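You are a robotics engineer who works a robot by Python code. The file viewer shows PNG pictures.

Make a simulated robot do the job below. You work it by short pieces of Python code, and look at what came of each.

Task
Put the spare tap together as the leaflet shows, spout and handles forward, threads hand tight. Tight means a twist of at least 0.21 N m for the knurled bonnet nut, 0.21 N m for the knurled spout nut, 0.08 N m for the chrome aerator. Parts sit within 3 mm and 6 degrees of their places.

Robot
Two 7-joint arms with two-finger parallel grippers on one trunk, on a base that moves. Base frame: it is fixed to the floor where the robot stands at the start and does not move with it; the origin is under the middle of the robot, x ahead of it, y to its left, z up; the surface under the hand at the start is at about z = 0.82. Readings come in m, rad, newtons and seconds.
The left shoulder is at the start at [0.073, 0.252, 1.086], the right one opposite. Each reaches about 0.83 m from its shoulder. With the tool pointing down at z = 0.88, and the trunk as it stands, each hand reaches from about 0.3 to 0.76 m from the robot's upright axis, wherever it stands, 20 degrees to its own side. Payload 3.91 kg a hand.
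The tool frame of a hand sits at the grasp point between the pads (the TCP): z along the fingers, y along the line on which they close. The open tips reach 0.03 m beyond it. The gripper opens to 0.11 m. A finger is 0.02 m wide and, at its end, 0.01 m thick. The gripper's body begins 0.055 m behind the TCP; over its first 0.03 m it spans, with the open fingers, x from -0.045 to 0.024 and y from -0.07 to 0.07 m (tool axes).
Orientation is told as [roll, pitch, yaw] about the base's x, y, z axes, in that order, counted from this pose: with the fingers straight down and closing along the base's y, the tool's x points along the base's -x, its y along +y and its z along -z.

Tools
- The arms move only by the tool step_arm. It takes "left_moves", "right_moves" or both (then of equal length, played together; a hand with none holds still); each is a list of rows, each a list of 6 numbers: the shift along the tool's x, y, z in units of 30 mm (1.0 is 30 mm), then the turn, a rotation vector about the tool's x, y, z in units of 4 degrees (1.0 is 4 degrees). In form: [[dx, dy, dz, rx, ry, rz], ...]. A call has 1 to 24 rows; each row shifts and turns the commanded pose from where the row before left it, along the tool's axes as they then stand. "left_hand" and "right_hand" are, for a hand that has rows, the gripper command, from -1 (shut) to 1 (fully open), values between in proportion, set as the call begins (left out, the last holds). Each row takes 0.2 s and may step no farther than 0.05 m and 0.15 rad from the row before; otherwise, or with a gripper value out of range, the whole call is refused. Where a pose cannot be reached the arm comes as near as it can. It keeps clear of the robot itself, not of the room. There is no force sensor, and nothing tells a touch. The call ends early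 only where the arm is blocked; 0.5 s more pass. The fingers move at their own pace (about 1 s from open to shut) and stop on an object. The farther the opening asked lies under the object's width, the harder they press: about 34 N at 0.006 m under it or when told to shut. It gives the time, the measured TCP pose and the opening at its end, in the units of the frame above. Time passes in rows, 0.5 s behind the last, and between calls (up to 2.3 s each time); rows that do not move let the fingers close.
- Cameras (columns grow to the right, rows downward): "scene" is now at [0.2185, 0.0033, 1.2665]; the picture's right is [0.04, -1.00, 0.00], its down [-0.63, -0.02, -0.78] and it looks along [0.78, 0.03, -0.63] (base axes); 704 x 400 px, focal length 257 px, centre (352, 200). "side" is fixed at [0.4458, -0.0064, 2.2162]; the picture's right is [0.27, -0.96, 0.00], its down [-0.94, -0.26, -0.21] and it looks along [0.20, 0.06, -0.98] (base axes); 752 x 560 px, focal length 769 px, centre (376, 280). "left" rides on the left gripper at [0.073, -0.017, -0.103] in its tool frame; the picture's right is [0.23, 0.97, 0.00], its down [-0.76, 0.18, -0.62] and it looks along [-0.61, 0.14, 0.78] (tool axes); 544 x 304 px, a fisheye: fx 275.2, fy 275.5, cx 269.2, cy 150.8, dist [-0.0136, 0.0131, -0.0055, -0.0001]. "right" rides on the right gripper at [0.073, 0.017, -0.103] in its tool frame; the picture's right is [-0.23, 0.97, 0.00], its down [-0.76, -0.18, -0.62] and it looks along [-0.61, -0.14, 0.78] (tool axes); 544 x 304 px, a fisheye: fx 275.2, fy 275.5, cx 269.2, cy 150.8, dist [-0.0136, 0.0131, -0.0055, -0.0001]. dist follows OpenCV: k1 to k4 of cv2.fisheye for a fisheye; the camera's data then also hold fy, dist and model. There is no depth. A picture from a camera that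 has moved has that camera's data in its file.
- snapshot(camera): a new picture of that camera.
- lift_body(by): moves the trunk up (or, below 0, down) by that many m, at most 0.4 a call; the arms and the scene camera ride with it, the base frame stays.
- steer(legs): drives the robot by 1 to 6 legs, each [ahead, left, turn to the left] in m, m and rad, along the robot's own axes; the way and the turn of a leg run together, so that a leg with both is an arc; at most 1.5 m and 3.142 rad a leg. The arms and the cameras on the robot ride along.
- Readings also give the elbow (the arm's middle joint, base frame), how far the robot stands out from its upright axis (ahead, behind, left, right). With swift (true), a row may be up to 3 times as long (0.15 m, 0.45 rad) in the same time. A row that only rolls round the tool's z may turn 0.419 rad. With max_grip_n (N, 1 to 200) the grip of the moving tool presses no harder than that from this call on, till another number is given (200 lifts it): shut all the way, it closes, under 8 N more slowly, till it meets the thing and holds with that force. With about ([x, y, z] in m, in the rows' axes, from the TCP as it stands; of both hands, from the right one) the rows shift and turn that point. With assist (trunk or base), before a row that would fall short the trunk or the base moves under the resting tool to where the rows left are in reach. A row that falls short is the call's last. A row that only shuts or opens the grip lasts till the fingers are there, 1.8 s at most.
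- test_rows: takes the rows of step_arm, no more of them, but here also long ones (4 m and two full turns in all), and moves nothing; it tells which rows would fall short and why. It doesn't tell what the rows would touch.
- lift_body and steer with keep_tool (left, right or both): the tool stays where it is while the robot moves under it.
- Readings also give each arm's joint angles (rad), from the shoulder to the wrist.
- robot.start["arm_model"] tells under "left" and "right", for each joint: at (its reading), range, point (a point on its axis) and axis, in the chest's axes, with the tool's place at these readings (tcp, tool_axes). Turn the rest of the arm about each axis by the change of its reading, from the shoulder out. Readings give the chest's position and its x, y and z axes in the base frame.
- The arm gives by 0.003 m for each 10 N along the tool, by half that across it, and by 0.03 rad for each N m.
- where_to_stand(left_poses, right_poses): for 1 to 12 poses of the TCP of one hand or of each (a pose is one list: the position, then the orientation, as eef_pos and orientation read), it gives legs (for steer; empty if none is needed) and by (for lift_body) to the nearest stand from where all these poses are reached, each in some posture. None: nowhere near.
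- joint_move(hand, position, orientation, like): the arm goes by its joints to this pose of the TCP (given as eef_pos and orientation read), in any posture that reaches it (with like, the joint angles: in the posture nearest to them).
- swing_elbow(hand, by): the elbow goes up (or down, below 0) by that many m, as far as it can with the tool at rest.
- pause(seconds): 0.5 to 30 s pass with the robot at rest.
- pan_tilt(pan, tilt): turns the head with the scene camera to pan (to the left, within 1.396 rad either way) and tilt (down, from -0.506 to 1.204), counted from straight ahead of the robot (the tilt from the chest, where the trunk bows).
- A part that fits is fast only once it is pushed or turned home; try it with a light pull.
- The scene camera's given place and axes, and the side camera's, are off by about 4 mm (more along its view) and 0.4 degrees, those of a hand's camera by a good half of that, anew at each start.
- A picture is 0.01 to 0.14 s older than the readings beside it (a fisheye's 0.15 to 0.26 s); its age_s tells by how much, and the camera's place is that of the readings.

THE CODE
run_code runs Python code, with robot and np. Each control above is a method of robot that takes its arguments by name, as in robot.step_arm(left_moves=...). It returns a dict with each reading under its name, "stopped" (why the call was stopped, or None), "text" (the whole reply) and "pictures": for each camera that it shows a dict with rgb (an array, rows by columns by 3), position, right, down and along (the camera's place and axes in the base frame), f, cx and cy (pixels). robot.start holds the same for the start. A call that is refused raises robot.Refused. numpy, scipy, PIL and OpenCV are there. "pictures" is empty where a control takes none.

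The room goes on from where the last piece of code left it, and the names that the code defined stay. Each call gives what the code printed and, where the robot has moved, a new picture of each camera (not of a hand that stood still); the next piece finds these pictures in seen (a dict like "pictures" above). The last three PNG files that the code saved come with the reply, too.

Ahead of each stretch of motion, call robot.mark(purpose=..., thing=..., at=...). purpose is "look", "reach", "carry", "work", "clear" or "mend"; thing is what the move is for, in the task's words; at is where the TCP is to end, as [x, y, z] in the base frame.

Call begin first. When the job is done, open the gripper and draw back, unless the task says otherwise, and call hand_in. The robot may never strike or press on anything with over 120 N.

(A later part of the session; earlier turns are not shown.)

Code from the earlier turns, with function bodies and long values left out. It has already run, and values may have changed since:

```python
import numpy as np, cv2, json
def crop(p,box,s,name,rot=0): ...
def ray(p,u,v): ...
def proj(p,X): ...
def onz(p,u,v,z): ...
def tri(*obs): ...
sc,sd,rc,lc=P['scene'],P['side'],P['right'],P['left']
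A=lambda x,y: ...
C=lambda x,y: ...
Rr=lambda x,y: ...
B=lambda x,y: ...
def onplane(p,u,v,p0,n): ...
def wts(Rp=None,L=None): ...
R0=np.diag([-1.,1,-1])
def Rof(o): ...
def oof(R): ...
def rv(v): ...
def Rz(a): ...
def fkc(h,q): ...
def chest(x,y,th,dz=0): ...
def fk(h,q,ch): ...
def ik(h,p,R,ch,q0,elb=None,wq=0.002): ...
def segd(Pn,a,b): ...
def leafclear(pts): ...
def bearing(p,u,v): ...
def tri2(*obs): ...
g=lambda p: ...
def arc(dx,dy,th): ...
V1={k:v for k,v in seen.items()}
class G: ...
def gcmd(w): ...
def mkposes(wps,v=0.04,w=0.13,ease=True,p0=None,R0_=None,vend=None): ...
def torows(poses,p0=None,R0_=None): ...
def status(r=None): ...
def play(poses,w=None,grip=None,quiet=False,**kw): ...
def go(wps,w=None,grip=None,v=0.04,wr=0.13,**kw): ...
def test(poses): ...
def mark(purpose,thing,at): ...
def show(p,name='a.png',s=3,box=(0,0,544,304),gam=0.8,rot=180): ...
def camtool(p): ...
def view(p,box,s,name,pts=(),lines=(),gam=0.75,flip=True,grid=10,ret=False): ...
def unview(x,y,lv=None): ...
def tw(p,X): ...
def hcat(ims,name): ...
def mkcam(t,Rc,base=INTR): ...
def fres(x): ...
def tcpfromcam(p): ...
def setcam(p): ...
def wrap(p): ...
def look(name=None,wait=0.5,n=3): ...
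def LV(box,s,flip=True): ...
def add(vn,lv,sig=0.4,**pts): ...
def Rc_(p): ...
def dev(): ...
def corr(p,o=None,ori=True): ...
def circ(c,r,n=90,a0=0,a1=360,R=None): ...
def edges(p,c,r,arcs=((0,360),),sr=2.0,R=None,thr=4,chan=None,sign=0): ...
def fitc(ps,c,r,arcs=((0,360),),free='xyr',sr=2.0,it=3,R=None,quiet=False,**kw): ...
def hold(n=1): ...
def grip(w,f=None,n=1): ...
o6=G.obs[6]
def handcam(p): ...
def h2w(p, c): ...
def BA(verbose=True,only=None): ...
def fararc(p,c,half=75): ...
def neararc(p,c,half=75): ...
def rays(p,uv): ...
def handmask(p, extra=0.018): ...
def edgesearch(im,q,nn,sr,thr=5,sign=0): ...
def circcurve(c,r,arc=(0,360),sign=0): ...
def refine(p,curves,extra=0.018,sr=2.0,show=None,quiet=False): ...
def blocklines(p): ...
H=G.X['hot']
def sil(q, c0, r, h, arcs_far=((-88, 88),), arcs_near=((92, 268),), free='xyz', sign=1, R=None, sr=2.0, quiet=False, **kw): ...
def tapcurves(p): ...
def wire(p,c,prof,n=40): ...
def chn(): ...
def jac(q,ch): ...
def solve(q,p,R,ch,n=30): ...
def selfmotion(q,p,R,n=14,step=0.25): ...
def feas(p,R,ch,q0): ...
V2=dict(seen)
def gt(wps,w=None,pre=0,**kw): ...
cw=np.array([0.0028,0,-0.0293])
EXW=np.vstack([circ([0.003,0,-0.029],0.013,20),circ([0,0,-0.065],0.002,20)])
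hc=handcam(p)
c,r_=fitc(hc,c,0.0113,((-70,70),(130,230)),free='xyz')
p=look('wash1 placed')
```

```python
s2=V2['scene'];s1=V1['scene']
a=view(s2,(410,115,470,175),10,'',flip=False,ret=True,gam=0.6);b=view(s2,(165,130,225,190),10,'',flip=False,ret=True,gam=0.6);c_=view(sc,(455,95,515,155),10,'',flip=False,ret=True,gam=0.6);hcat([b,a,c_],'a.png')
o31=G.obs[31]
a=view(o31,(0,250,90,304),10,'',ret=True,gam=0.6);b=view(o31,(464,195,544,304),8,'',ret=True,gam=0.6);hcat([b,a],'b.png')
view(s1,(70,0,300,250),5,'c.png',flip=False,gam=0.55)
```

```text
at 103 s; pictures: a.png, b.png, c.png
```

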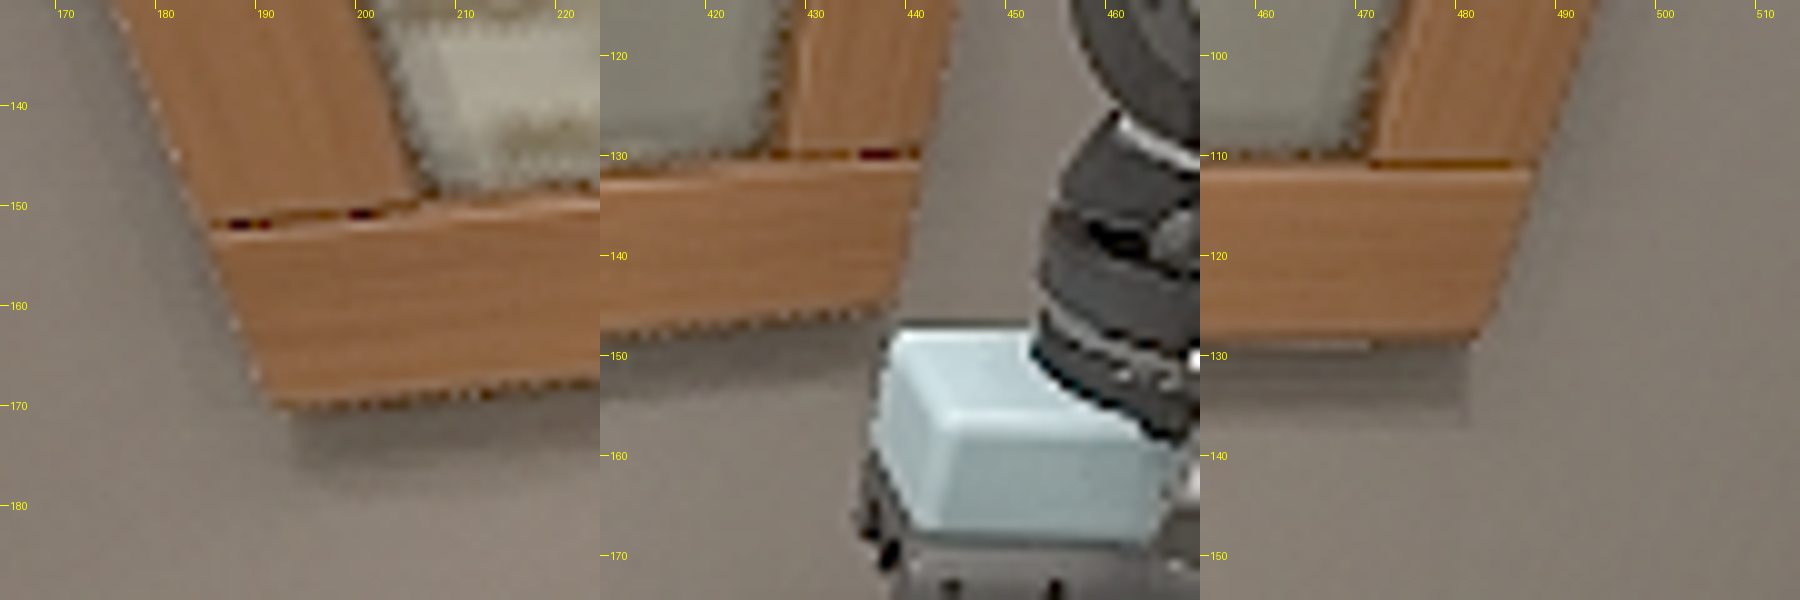

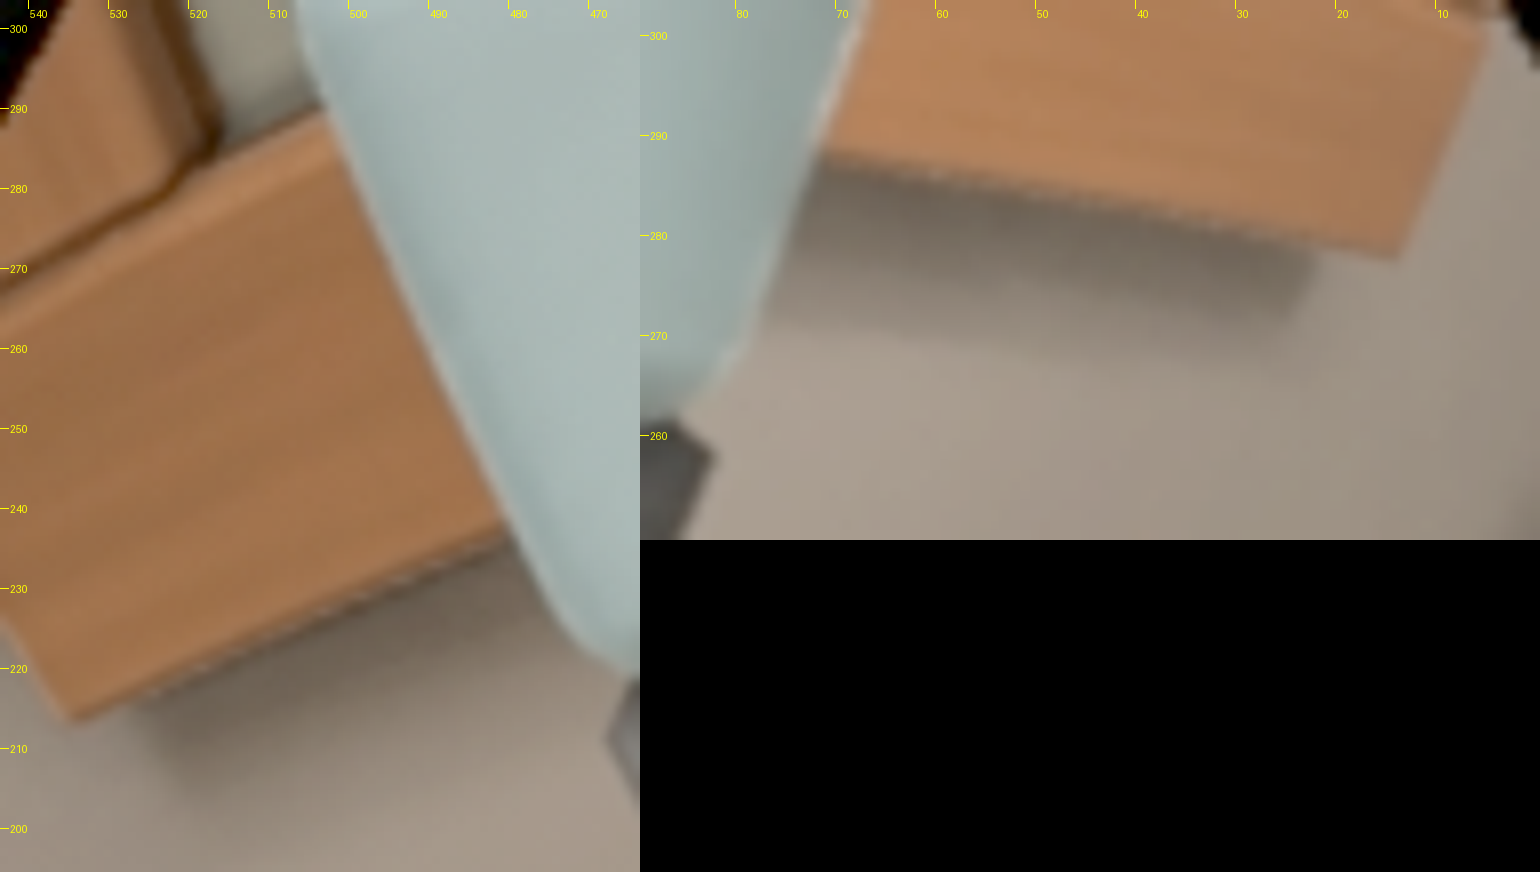

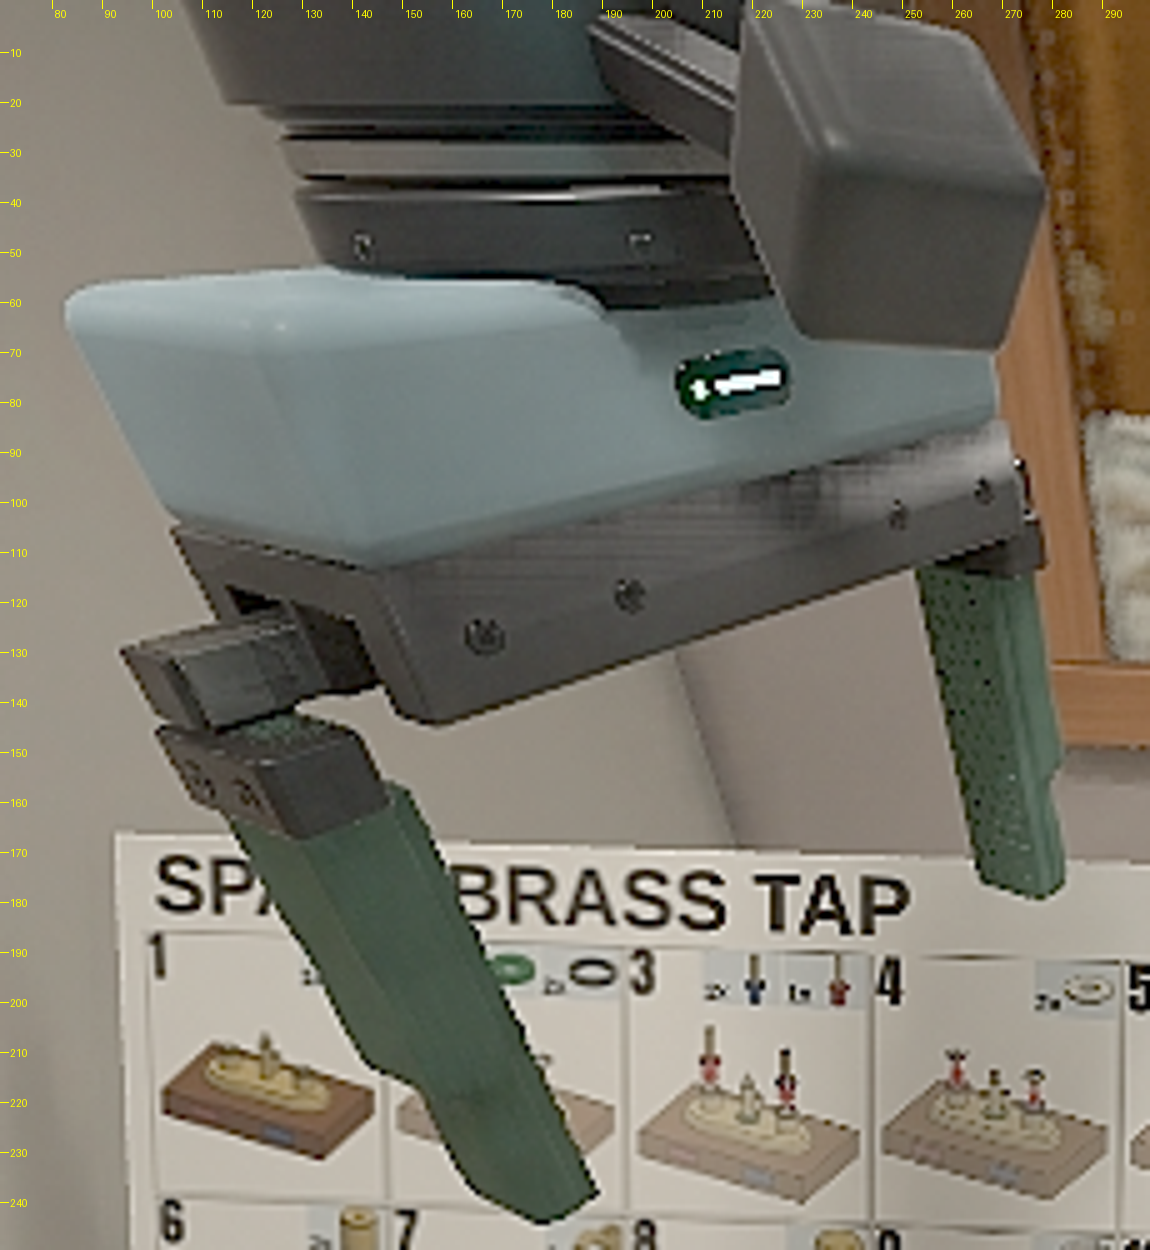

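```python
MR,e=tri((s2,438.8,145.5),(sc,482.3,128.8),(o31,13.7,277.5));print('mirror R',MR,e)
ML,e=tri((s2,191,170.5),(s1,280,148.5),(o31,534.5,213));print('mirror L',ML,e)
print('mirror dir',np.arctan2(MR[0]-ML[0],ML[1]-MR[1]))
# wall/table junction in the hand views
p=G.obs[40]
for uv in [(530,108),(400,146)]: print(onz(p,*uv,0.8215))
print(onz(o6,230-1212/6,225-27/6,0.8215))
# hand outline overlay
def handpts(t,R):
    box=lambda x0,x1,y,z0,z1:np.array([[x,yy,z] for x in(x0,x1) for yy in(-y,y) for z in(z0,z1)])
    return t+box(-0.024,0.024,0.058,-0.055,-0.1)@R.T
p0=G.obs[0]
X=p0['t']+np.array([[0.0766,0.0186,-0.105],[0,0,-0.19],[0,0,-0.135],[0,0,-0.1]])@p0['Rn'].T
view(s1,(70,0,300,250),4,'c.png',flip=False,gam=0.55,pts=[tuple(q) for q in proj(s1,np.vstack([X,handpts(p0['t'],p0['Rn'])]))])
print('cam dist',np.linalg.norm(X[0]-s1['position']),(X[0]-s1['position'])@s1['along'])
X2=p['tr']+np.array([[0.0766,0.0186,-0.105],[0,0,-0.19],[0,0,-0.135],[0,0,-0.1]])@p['Rn'].T
view(seen['side'],(220,130,380,290),7,'b.png',flip=False,gam=0.6,pts=[tuple(q) for q in proj(G.cams['side'],np.vstack([X2,handpts(p['tr'],p['Rn'])]))])
view(seen['scene'],(170,90,290,210),8,'a.png',flip=False,gam=0.55,pts=[tuple(q) for q in proj(seen['scene'],np.vstack([X2,handpts(p['tr'],p['Rn'])]))])
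```

```text
mirror R [ 0.9298 -0.3405  0.9674] [0.8, 1.8, 2.6]
mirror L [0.8858 0.3494 0.9691] [4.9, 5.1, 0.3]
mirror dir 0.06369109690060278
[0.873  0.5507 0.8215]
[0.89   0.3521 0.8215]
[ 0.9466 -0.5481  0.8215]
cam dist 0.17225420117176568 0.1408265614373266
at 103 s; pictures: c.png, b.png, a.png
```

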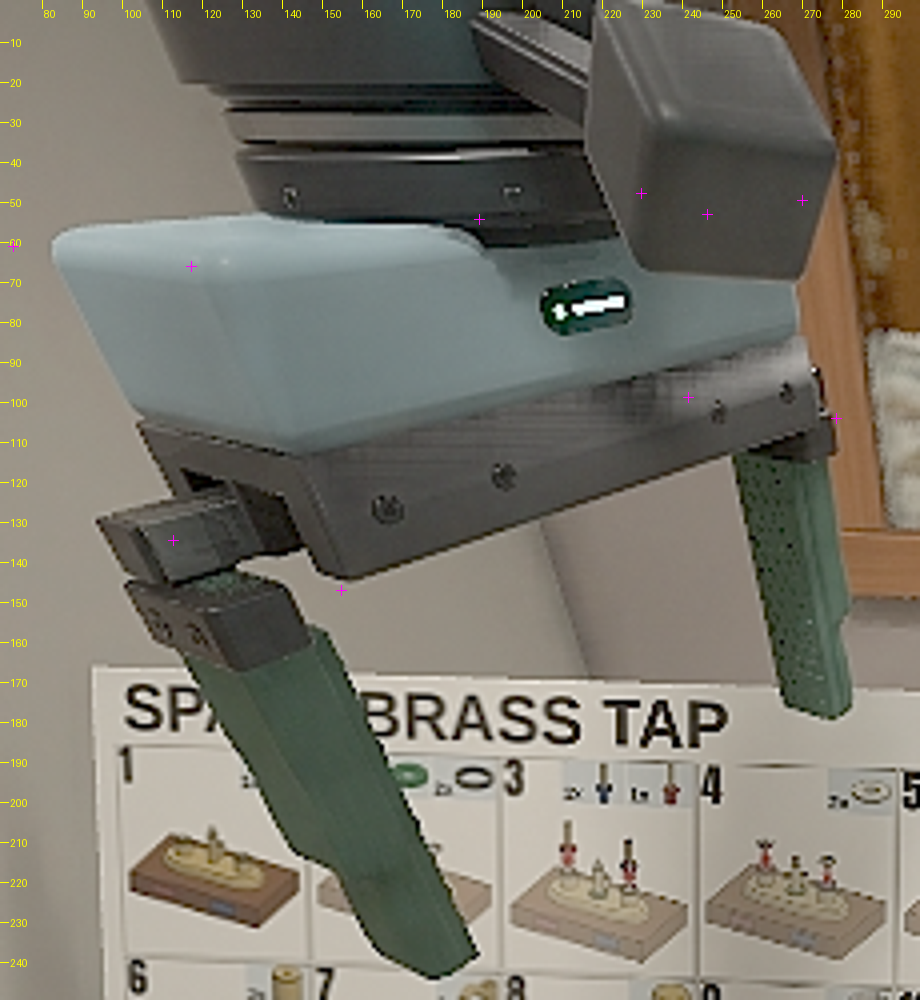

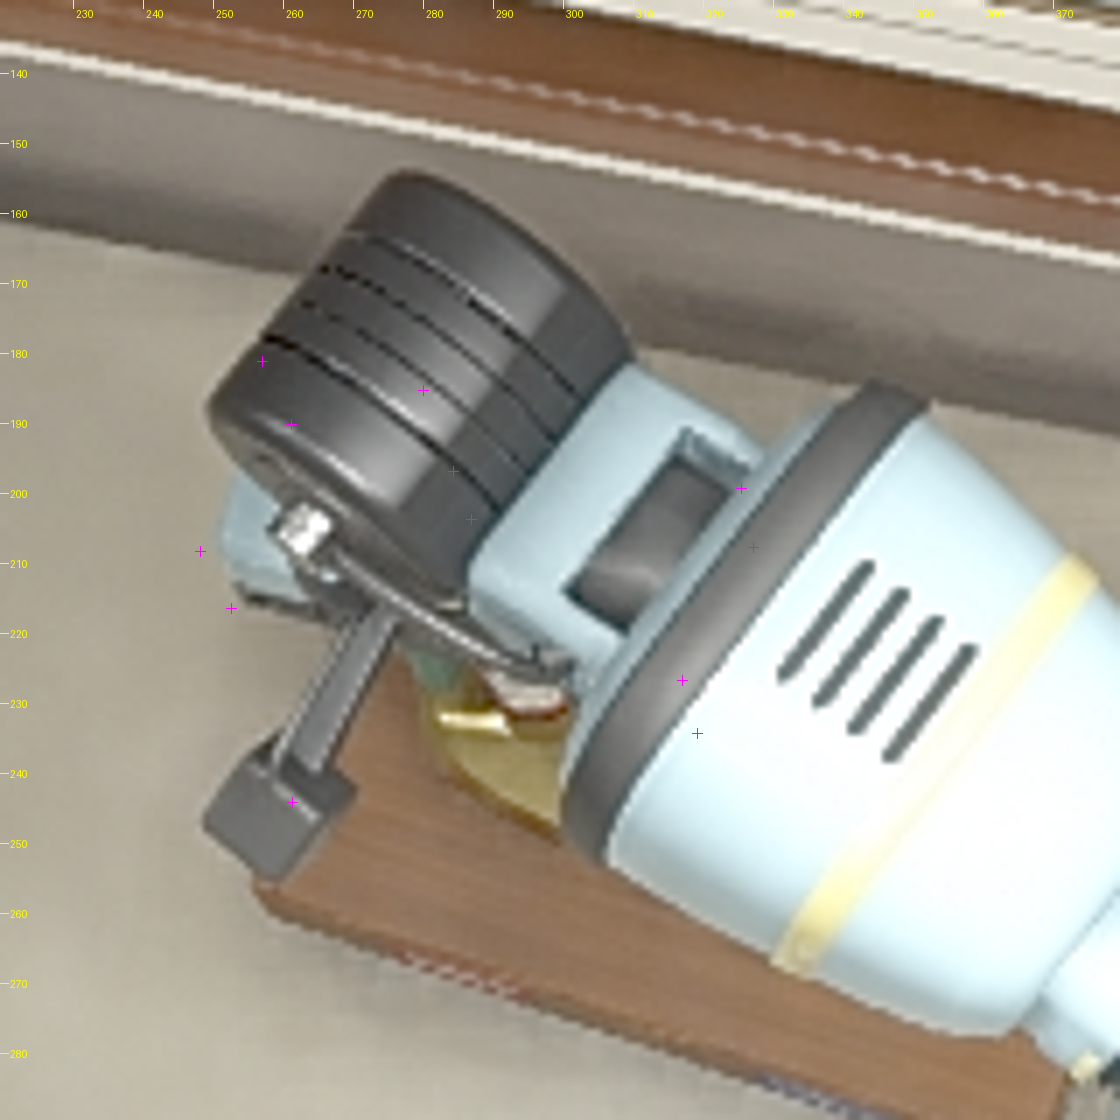

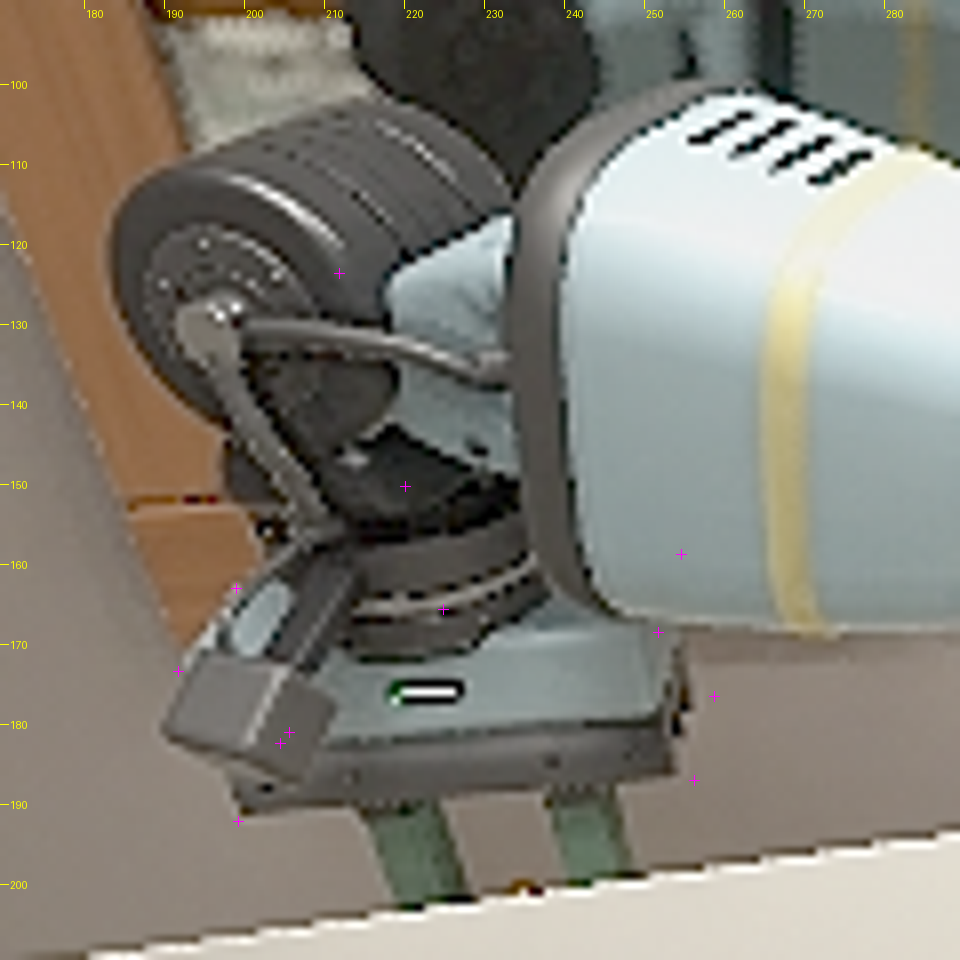

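```python
W2=G.X['wash2'].copy();OW=[0,-0.16,-0.2]
def tcpfor(X,Ph,o):
    R=np.array(o) if np.ndim(o)==2 else Rof(o);return np.array(X)-R@R0@np.array(Ph)
PH=np.array([-0.0062,0,-0.0293])
tg=tcpfor([W2[0],W2[1],0.8262],PH,OW);print(tg)
mark('reach','white washer',tg)
gt([(G.p+[0,0,0.045],None),([0.765,0.19,0.995],[0,0,0]),([0.77,-0.15,0.99],[0,-0.1,-0.12]),([0.86,-0.345,0.96],OW),(tg+[-0.008,0,0.06],None),(tg+[-0.004,0,0.03],OW)],w=0.029)
p=look('pre wash2')
view(p,(170,10,450,175),5.5,'a.png',gam=0.9,pts=[tuple(proj(p,G.X[k])) for k in G.X])
```

```text
[ 0.8961 -0.3609  0.8561]
t 107.1 pos [ 0.8919 -0.3617  0.8863] ori [-0.001, -0.16, -0.201] w 0.0288 | err mm [-0.2 -0.8  0.2] mrad [-1.  0. -1.] 
   q [1.995, 1.794, -1.564, 0.993, -1.55, 1.351, -2.819] elb [0.5537, -0.3589, 1.0951] chest [0.1083, 0.0168, 1.0992] 
obs 41 pre wash2 tcp [ 0.8926 -0.3611  0.8861] ori [-0.0011 -0.1612 -0.2032] dev mm [ 0.5 -0.2 -0. ] w 0.0288
at 108 s; pictures: scene, right, side, a.png
```

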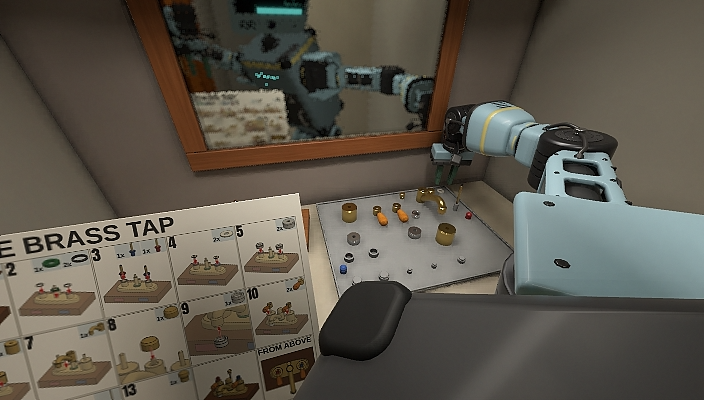

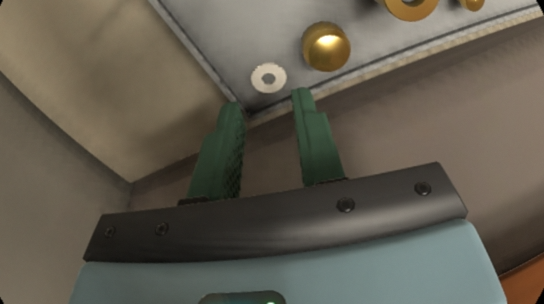

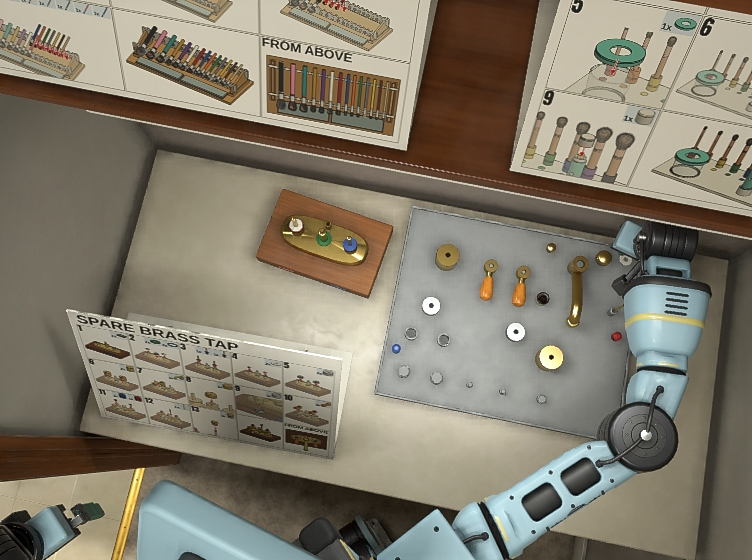

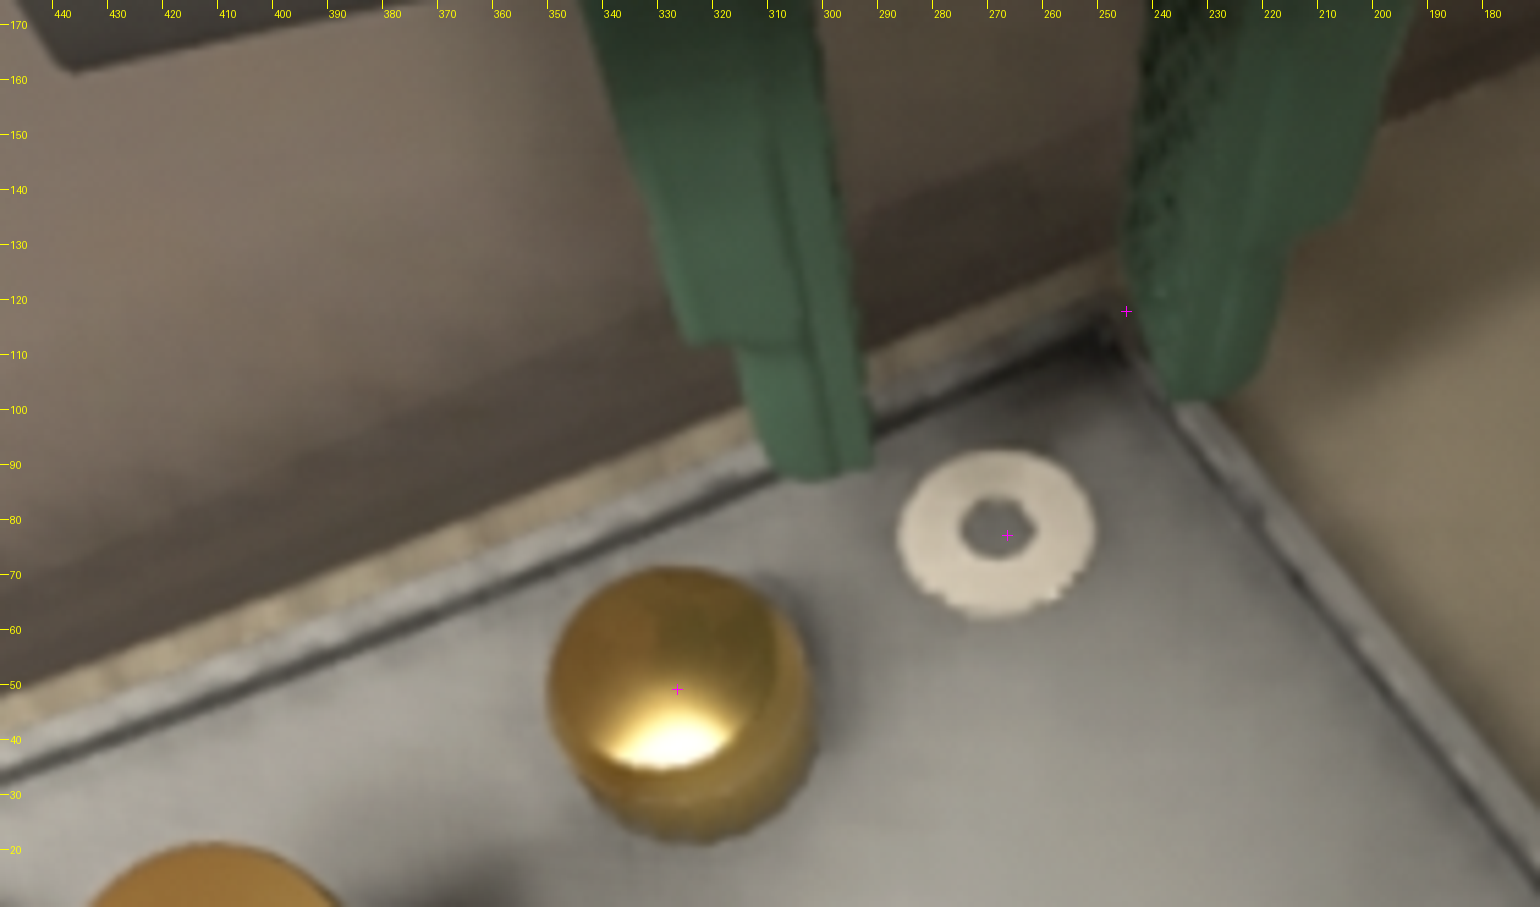

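```python
o41=p
cW,rW=fitc(p,[W2[0],W2[1],0.8272],0.0113,sr=3,sign=-1);cWi,_=fitc(p,cW,0.0042,sign=1)
cW2,_=fitc(p,cW,0.01125,free='xyz',sign=-1)
lv=G.lastview
for xy in [(1250,515),(1480,800),(1100,340),(900,430),(400,625)]: print('rim inner',onz(p,*unview(*xy),0.8258))
fitc(p,[0.885,-0.319,0.8258],0.0138,neararc(p,[0.885,-0.319],70),sr=4)
def tipsoutline(t,R,w):
    return [t+np.array([[x,sg*(w/2+y),0.03] for x,y in((-0.0095,0),(0.0095,0),(0.0095,0.01),(-0.0095,0.01))])@R.T for sg in(1,-1)]
tg=tcpfor([cWi[0],cWi[1],0.8266],PH,OW);print(tg)
for T_ in tipsoutline(tg,Rof(OW),0.0288): print(T_)
```

```text
circle [ 0.8959 -0.3598  0.8272] dia 22.78 n 90 med 0.17
  circle [ 0.8959 -0.3599  0.8272] dia 8.70 n 90 med 0.06
  circle [ 0.8947 -0.3593  0.8291] dia 22.50 n 90 med 0.17
rim inner [ 0.8848 -0.3878  0.8258]
rim inner [ 0.8402 -0.391   0.8258]
rim inner [ 0.9173 -0.3844  0.8258]
rim inner [ 0.9153 -0.3554  0.8258]
rim inner [ 0.9126 -0.2887  0.8258]
  circle [ 0.8859 -0.3188  0.8258] dia 27.74 n 35 med 0.11
[ 0.8973 -0.3602  0.8565]
[[ 0.9141 -0.3489  0.8284]
 [ 0.8957 -0.3452  0.8254]
 [ 0.8977 -0.3354  0.8254]
 [ 0.9161 -0.3391  0.8284]]
[[ 0.9083 -0.3771  0.8284]
 [ 0.89   -0.3734  0.8254]
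 [ 0.888  -0.3832  0.8254]
 [ 0.9064 -0.3869  0.8284]]
at 108 s; pictures: none, as the robot has not moved
```

```python
OW=[0,-0.16,-0.11];PH=np.array([-0.006,0,-0.0293])
tg=tcpfor([0.8955,-0.3597,0.8268],PH,OW);print(tg)
gt([corr(tg+[-0.0005,0,0.004],OW)],w=0.0257,v=0.012)
p=look('wash2 low')
c,r_=fitc(p,cW,0.0113,((-50,50),(130,230)),sr=3,sign=-1);cWi,_=fitc(p,cW,0.0042,sign=1,sr=3)
print('pinch pt',h2w(p,PH))
view(p,(190,55,360,150),9,'a.png',gam=0.8)
```

```text
[ 0.8967 -0.3598  0.8567]
t 108.8 pos [ 0.8971 -0.3595  0.8627] ori [0.0, -0.16, -0.112] w 0.0259 | err mm [1.3 0.1 2. ] mrad [-1. -1. -5.] 
   q [2.021, 1.768, -1.662, 0.948, -1.489, 1.283, -2.937] elb [0.5596, -0.3513, 1.089] chest [0.1084, 0.0187, 1.098] 
obs 42 wash2 low tcp [ 0.8963 -0.3603  0.8604] ori [-0.0018 -0.1603 -0.1127] dev mm [ 0.5 -0.7 -0.3] w 0.0259
  circle [ 0.8937 -0.36    0.8272] dia 22.76 n 50 med 0.18
  circle [ 0.8941 -0.3601  0.8272] dia 8.93 n 90 med 0.12
pinch pt [ 0.8951 -0.3602  0.8305]
at 109 s; pictures: scene, right, side, a.png
```

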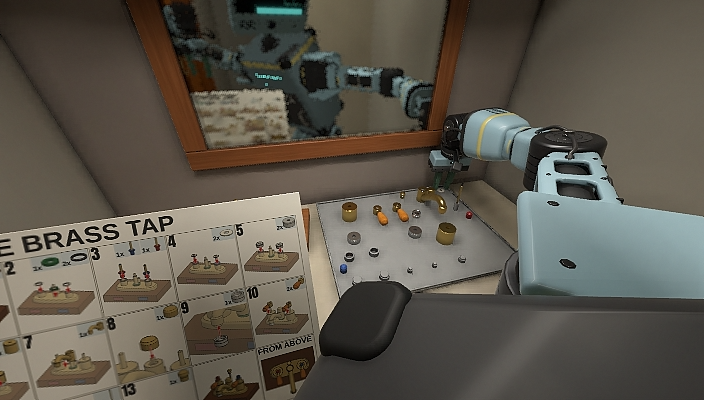

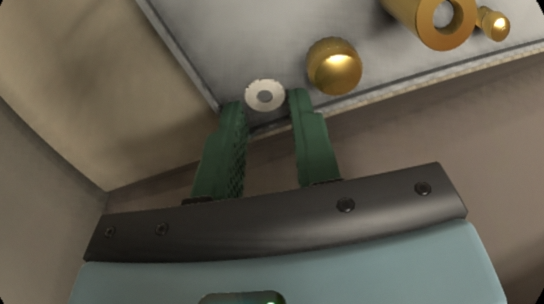

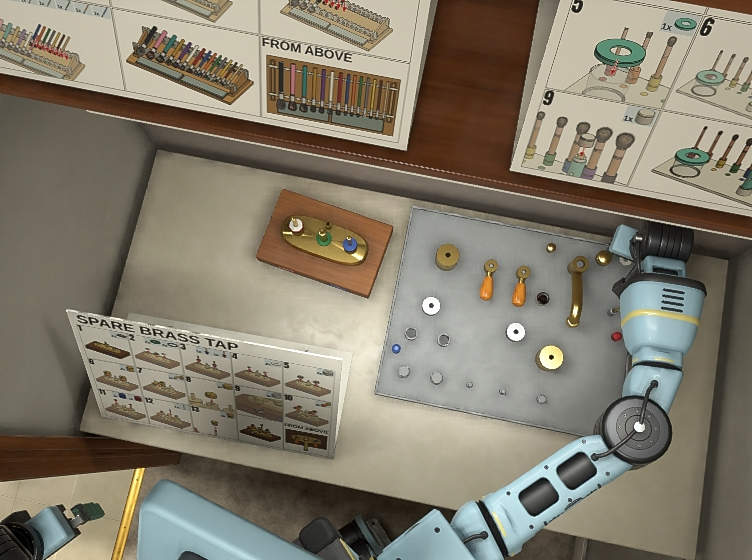

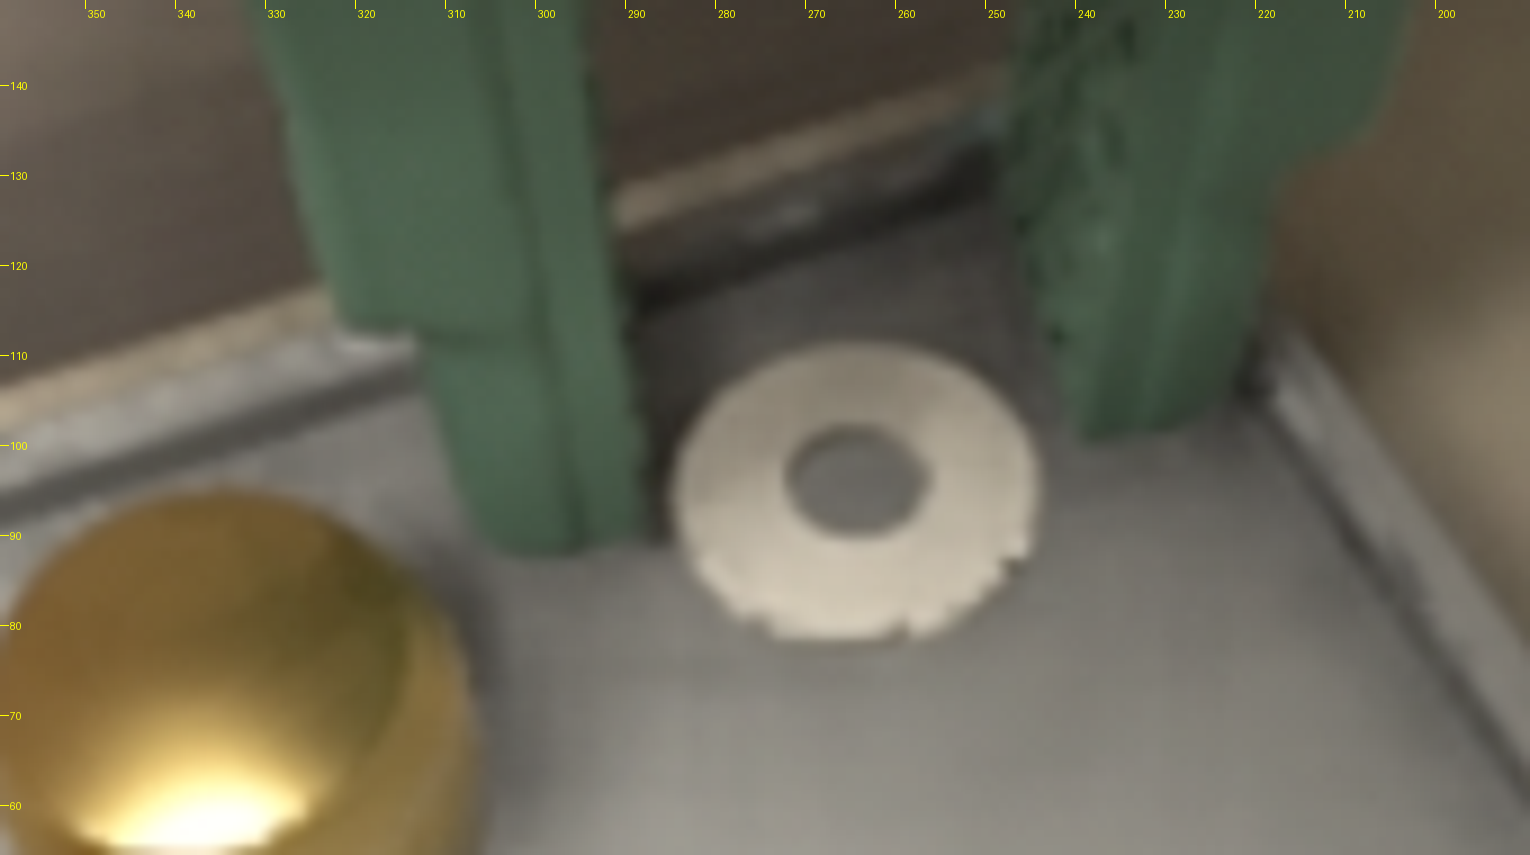

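```python
go([(G.p+[-0.0016,0.0002,-0.0052],None)],v=0.003)
grip(0,5)
p=look('wash2 pinched',wait=0)
cWi,_=fitc(p,cWi,0.0042,sign=1,sr=4)
print('pinch pt',h2w(p,PH))
view(p,(190,55,360,150),9,'a.png',gam=0.8)
```

```text
t 110.3 pos [ 0.8952 -0.3598  0.8594] ori [0.001, -0.163, -0.113] w 0.0259 | err mm [ 1.  -0.4  3.9] mrad [-1. -4. -6.] 
   q [2.016, 1.773, -1.672, 0.962, -1.48, 1.267, -2.93] elb [0.5579, -0.3535, 1.0854] chest [0.108, 0.0188, 1.0981] 
t 111.1 pos [ 0.8949 -0.3596  0.8594] ori [0.002, -0.165, -0.113] w 0.0212 | err mm [ 0.7 -0.2  3.9] mrad [ 0. -6. -6.] 
   q [2.014, 1.777, -1.672, 0.965, -1.478, 1.265, -2.93] elb [0.5583, -0.3556, 1.0868] chest [0.108, 0.0189, 1.098] 
obs 43 wash2 pinched tcp [ 0.8943 -0.3595  0.8588] ori [ 0.0009 -0.1654 -0.1112] dev mm [ 0.2 -0.   3.3] w 0.0212
  circle [ 0.8979 -0.3584  0.8272] dia 13.42 n 35 med 0.22
pinch pt [ 0.8933 -0.3593  0.8289]
at 111 s; pictures: scene, right, side, a.png
```

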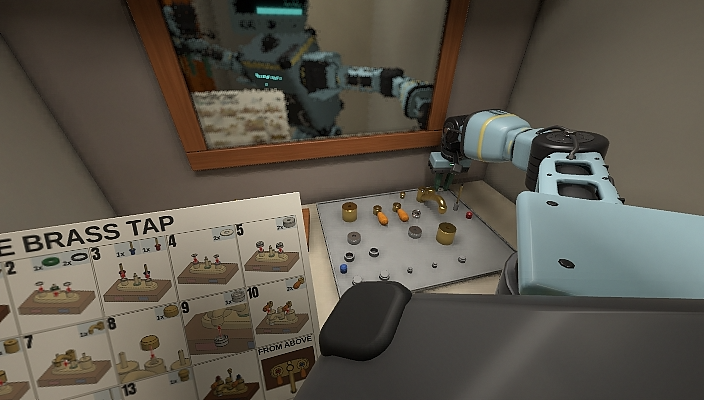

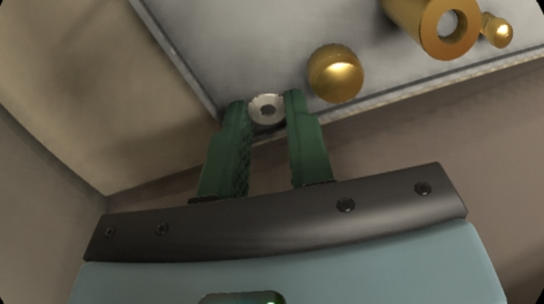

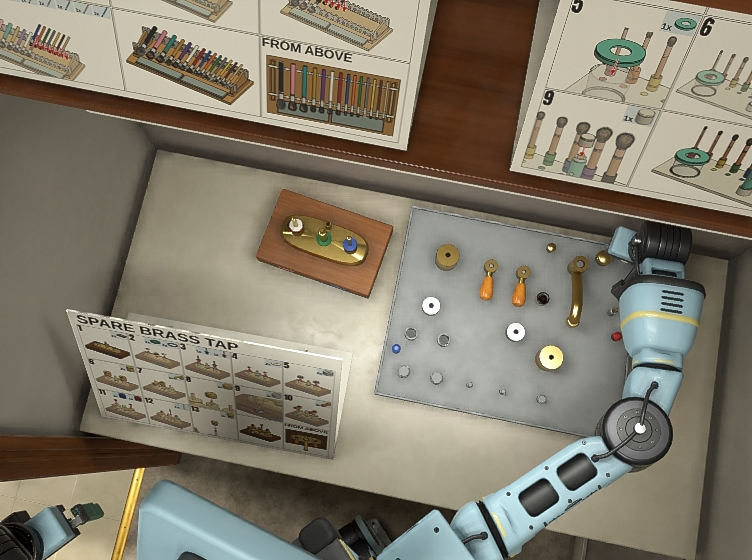

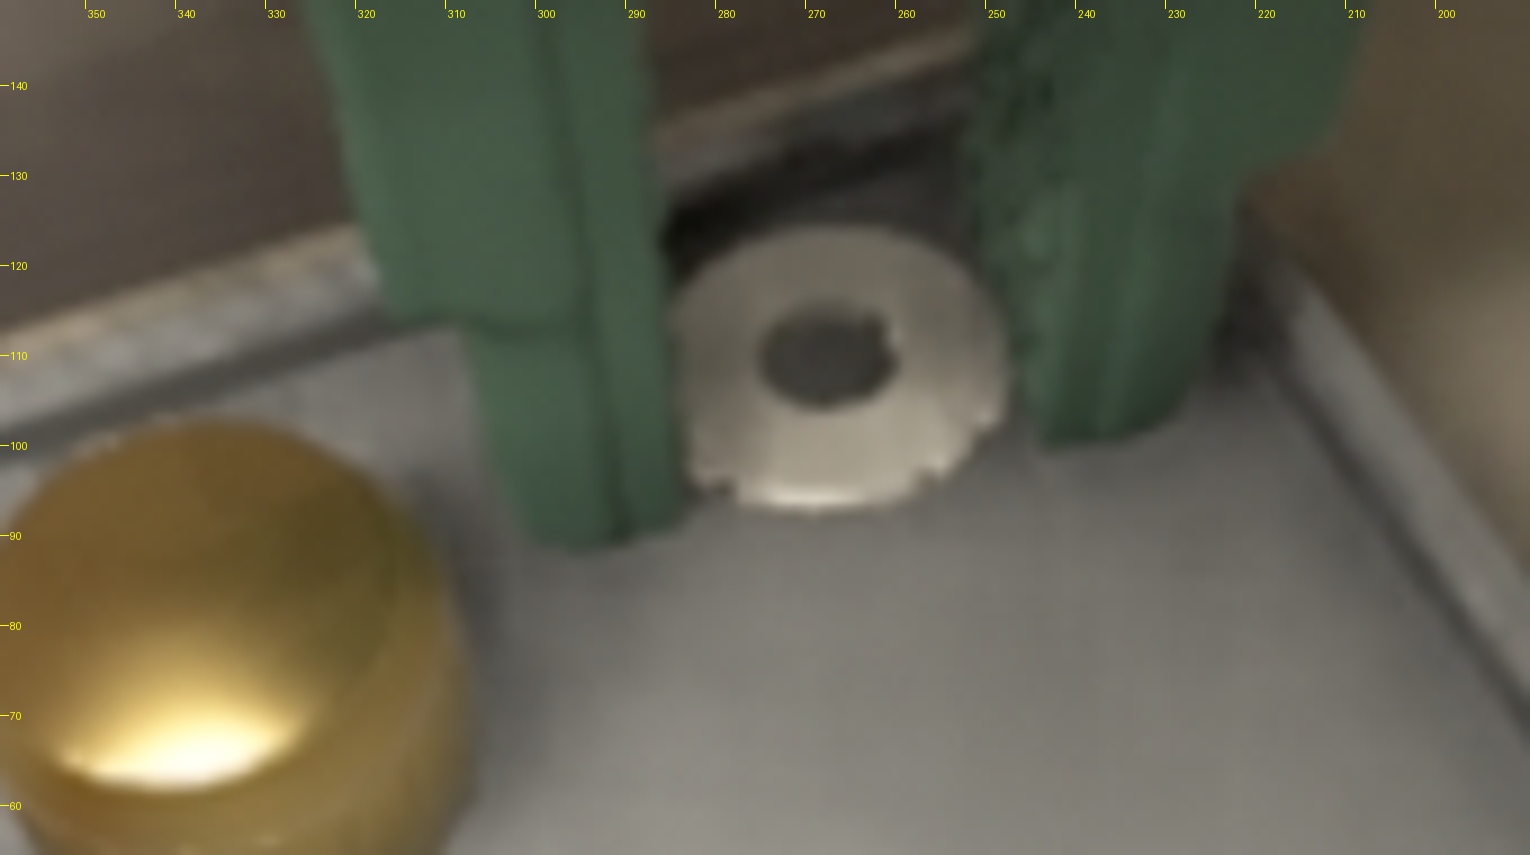

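```python
o43=p
cWi,_=fitc(p,onz(p,267.5,109.6,0.829),0.0042,sign=1,sr=2)
def w2h(p,X):
    hc=handcam(p);return hc['position']+Rc_(hc)@Rc_(p).T@(np.array(X)-p['position'])
print(w2h(p,cWi))
mark('carry','white washer',[0.866,-0.362,0.857])
go([(G.p+[-0.004,0,0.0022],None),(G.p+[-0.014,-0.0006,0.0022],None)],v=0.005)
p=look('wash2 dragged')
view(p,(190,55,360,150),9,'a.png',gam=0.8)
```

```text
circle [ 0.8996 -0.3601  0.829 ] dia 8.61 n 86 med 0.11
[ 0.0003 -0.     -0.0303]
t 112.4 pos [ 0.8792 -0.3611  0.8589] ori [0.001, -0.165, -0.113] w 0.0212 | err mm [-1.  -1.1  1.2] mrad [-1. -6. -6.] 
   q [2.0, 1.838, -1.66, 1.072, -1.496, 1.258, -2.883] elb [0.5412, -0.3694, 1.0899] chest [0.1083, 0.0186, 1.098] 
obs 44 wash2 dragged tcp [ 0.879  -0.3611  0.8577] ori [ 0.0008 -0.1631 -0.1136] dev mm [-1.2 -1.  -0. ] w 0.0212
at 113 s; pictures: scene, right, side, a.png
```

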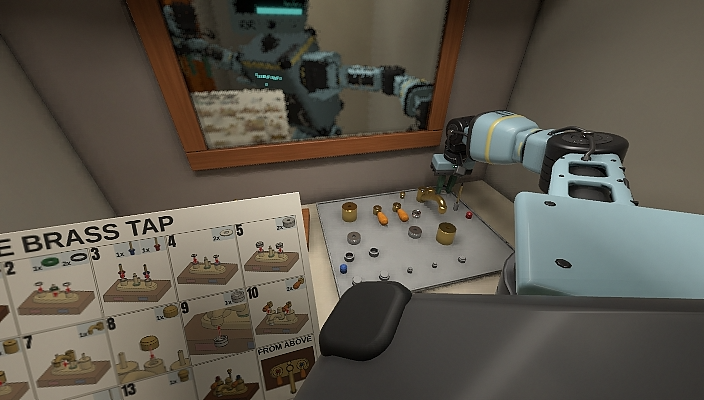

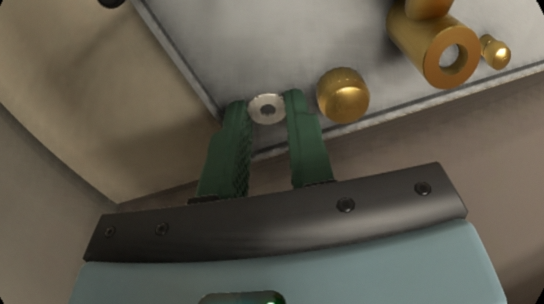

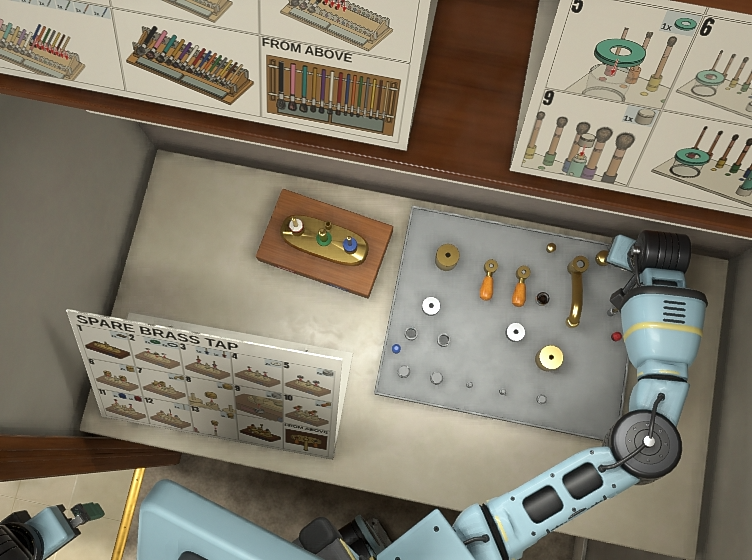

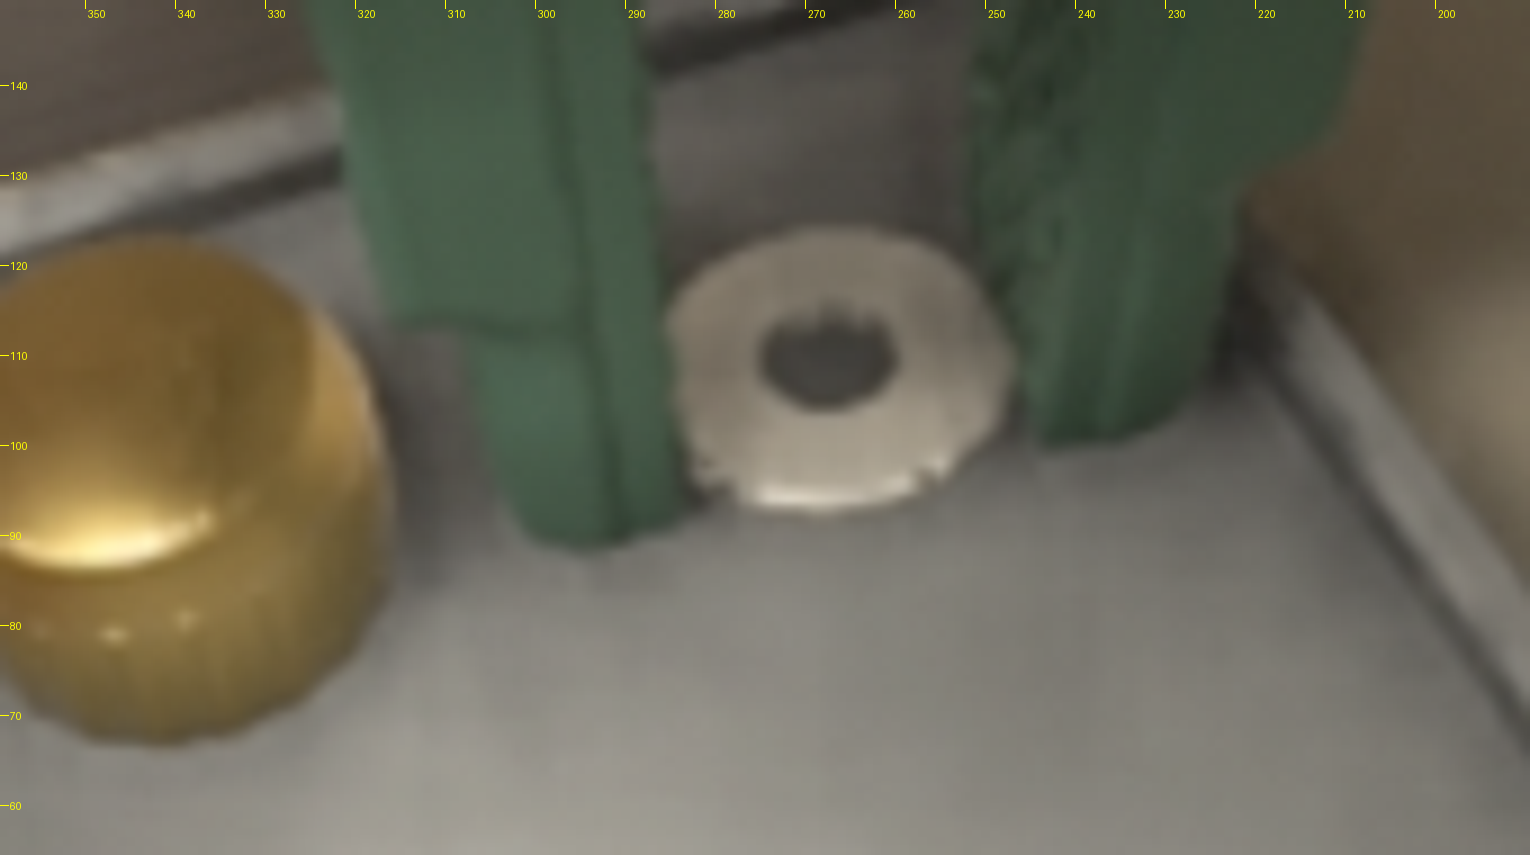

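```python
go([(G.p+[-0.018,-0.0008,0],None)],v=0.008)
p=look('wash2 clear',wait=0)
wpos=G.p+dev()[0]+Rof(OW)@R0@np.array([0.0003,0,-0.0303]);print(wpos)
mark('reach','white washer',[wpos[0],wpos[1],0.856])
OV=[0,0,-0.2]
gt([([wpos[0]+0.001,wpos[1]+0.0005,0.8585],[0,-0.06,-0.17]),([wpos[0]+0.003,wpos[1]+0.0003,0.8548],OV)],w=0.027,pre=1,wr=0.06)
p=look('wash2 upright')
c,_=fitc(handcam(p),[-0.003,0,-0.0287],0.0042,sign=1,sr=6)
view(p,(190,55,360,150),9,'a.png',gam=0.8)
```

```text
t 114.0 pos [ 0.8613 -0.3622  0.8586] ori [0.001, -0.165, -0.113] w 0.0212 | err mm [-0.9 -1.4  0.9] mrad [-1. -6. -6.] 
   q [1.986, 1.904, -1.653, 1.18, -1.508, 1.25, -2.84] elb [0.5235, -0.3839, 1.0968] chest [0.1084, 0.0187, 1.098] 
obs 45 wash2 clear tcp [ 0.8622 -0.3626  0.858 ] ori [ 0.0005 -0.1648 -0.1122] dev mm [-0.  -1.8  0.2] w 0.0212
[ 0.8672 -0.3632  0.8281]
t 115.8 pos [ 0.8696 -0.3618  0.8571] ori [0.003, 0.004, -0.203] w 0.0268 | err mm [-0.6  1.1  2.3] mrad [ 4.  3. -3.] 
   q [1.967, 1.745, -1.646, 0.888, -1.415, 1.426, -2.896] elb [0.5666, -0.3499, 1.0885] chest [0.1081, 0.0191, 1.098] 
obs 46 wash2 upright tcp [ 0.8701 -0.3632  0.8562] ori [-0.001   0.0037 -0.2005] dev mm [-0.2 -0.4  1.4] w 0.0268
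  circle [-0.0037 -0.0015 -0.0287] dia 8.67 n 90 med 0.14
at 116 s; pictures: scene, right, side, a.png
```

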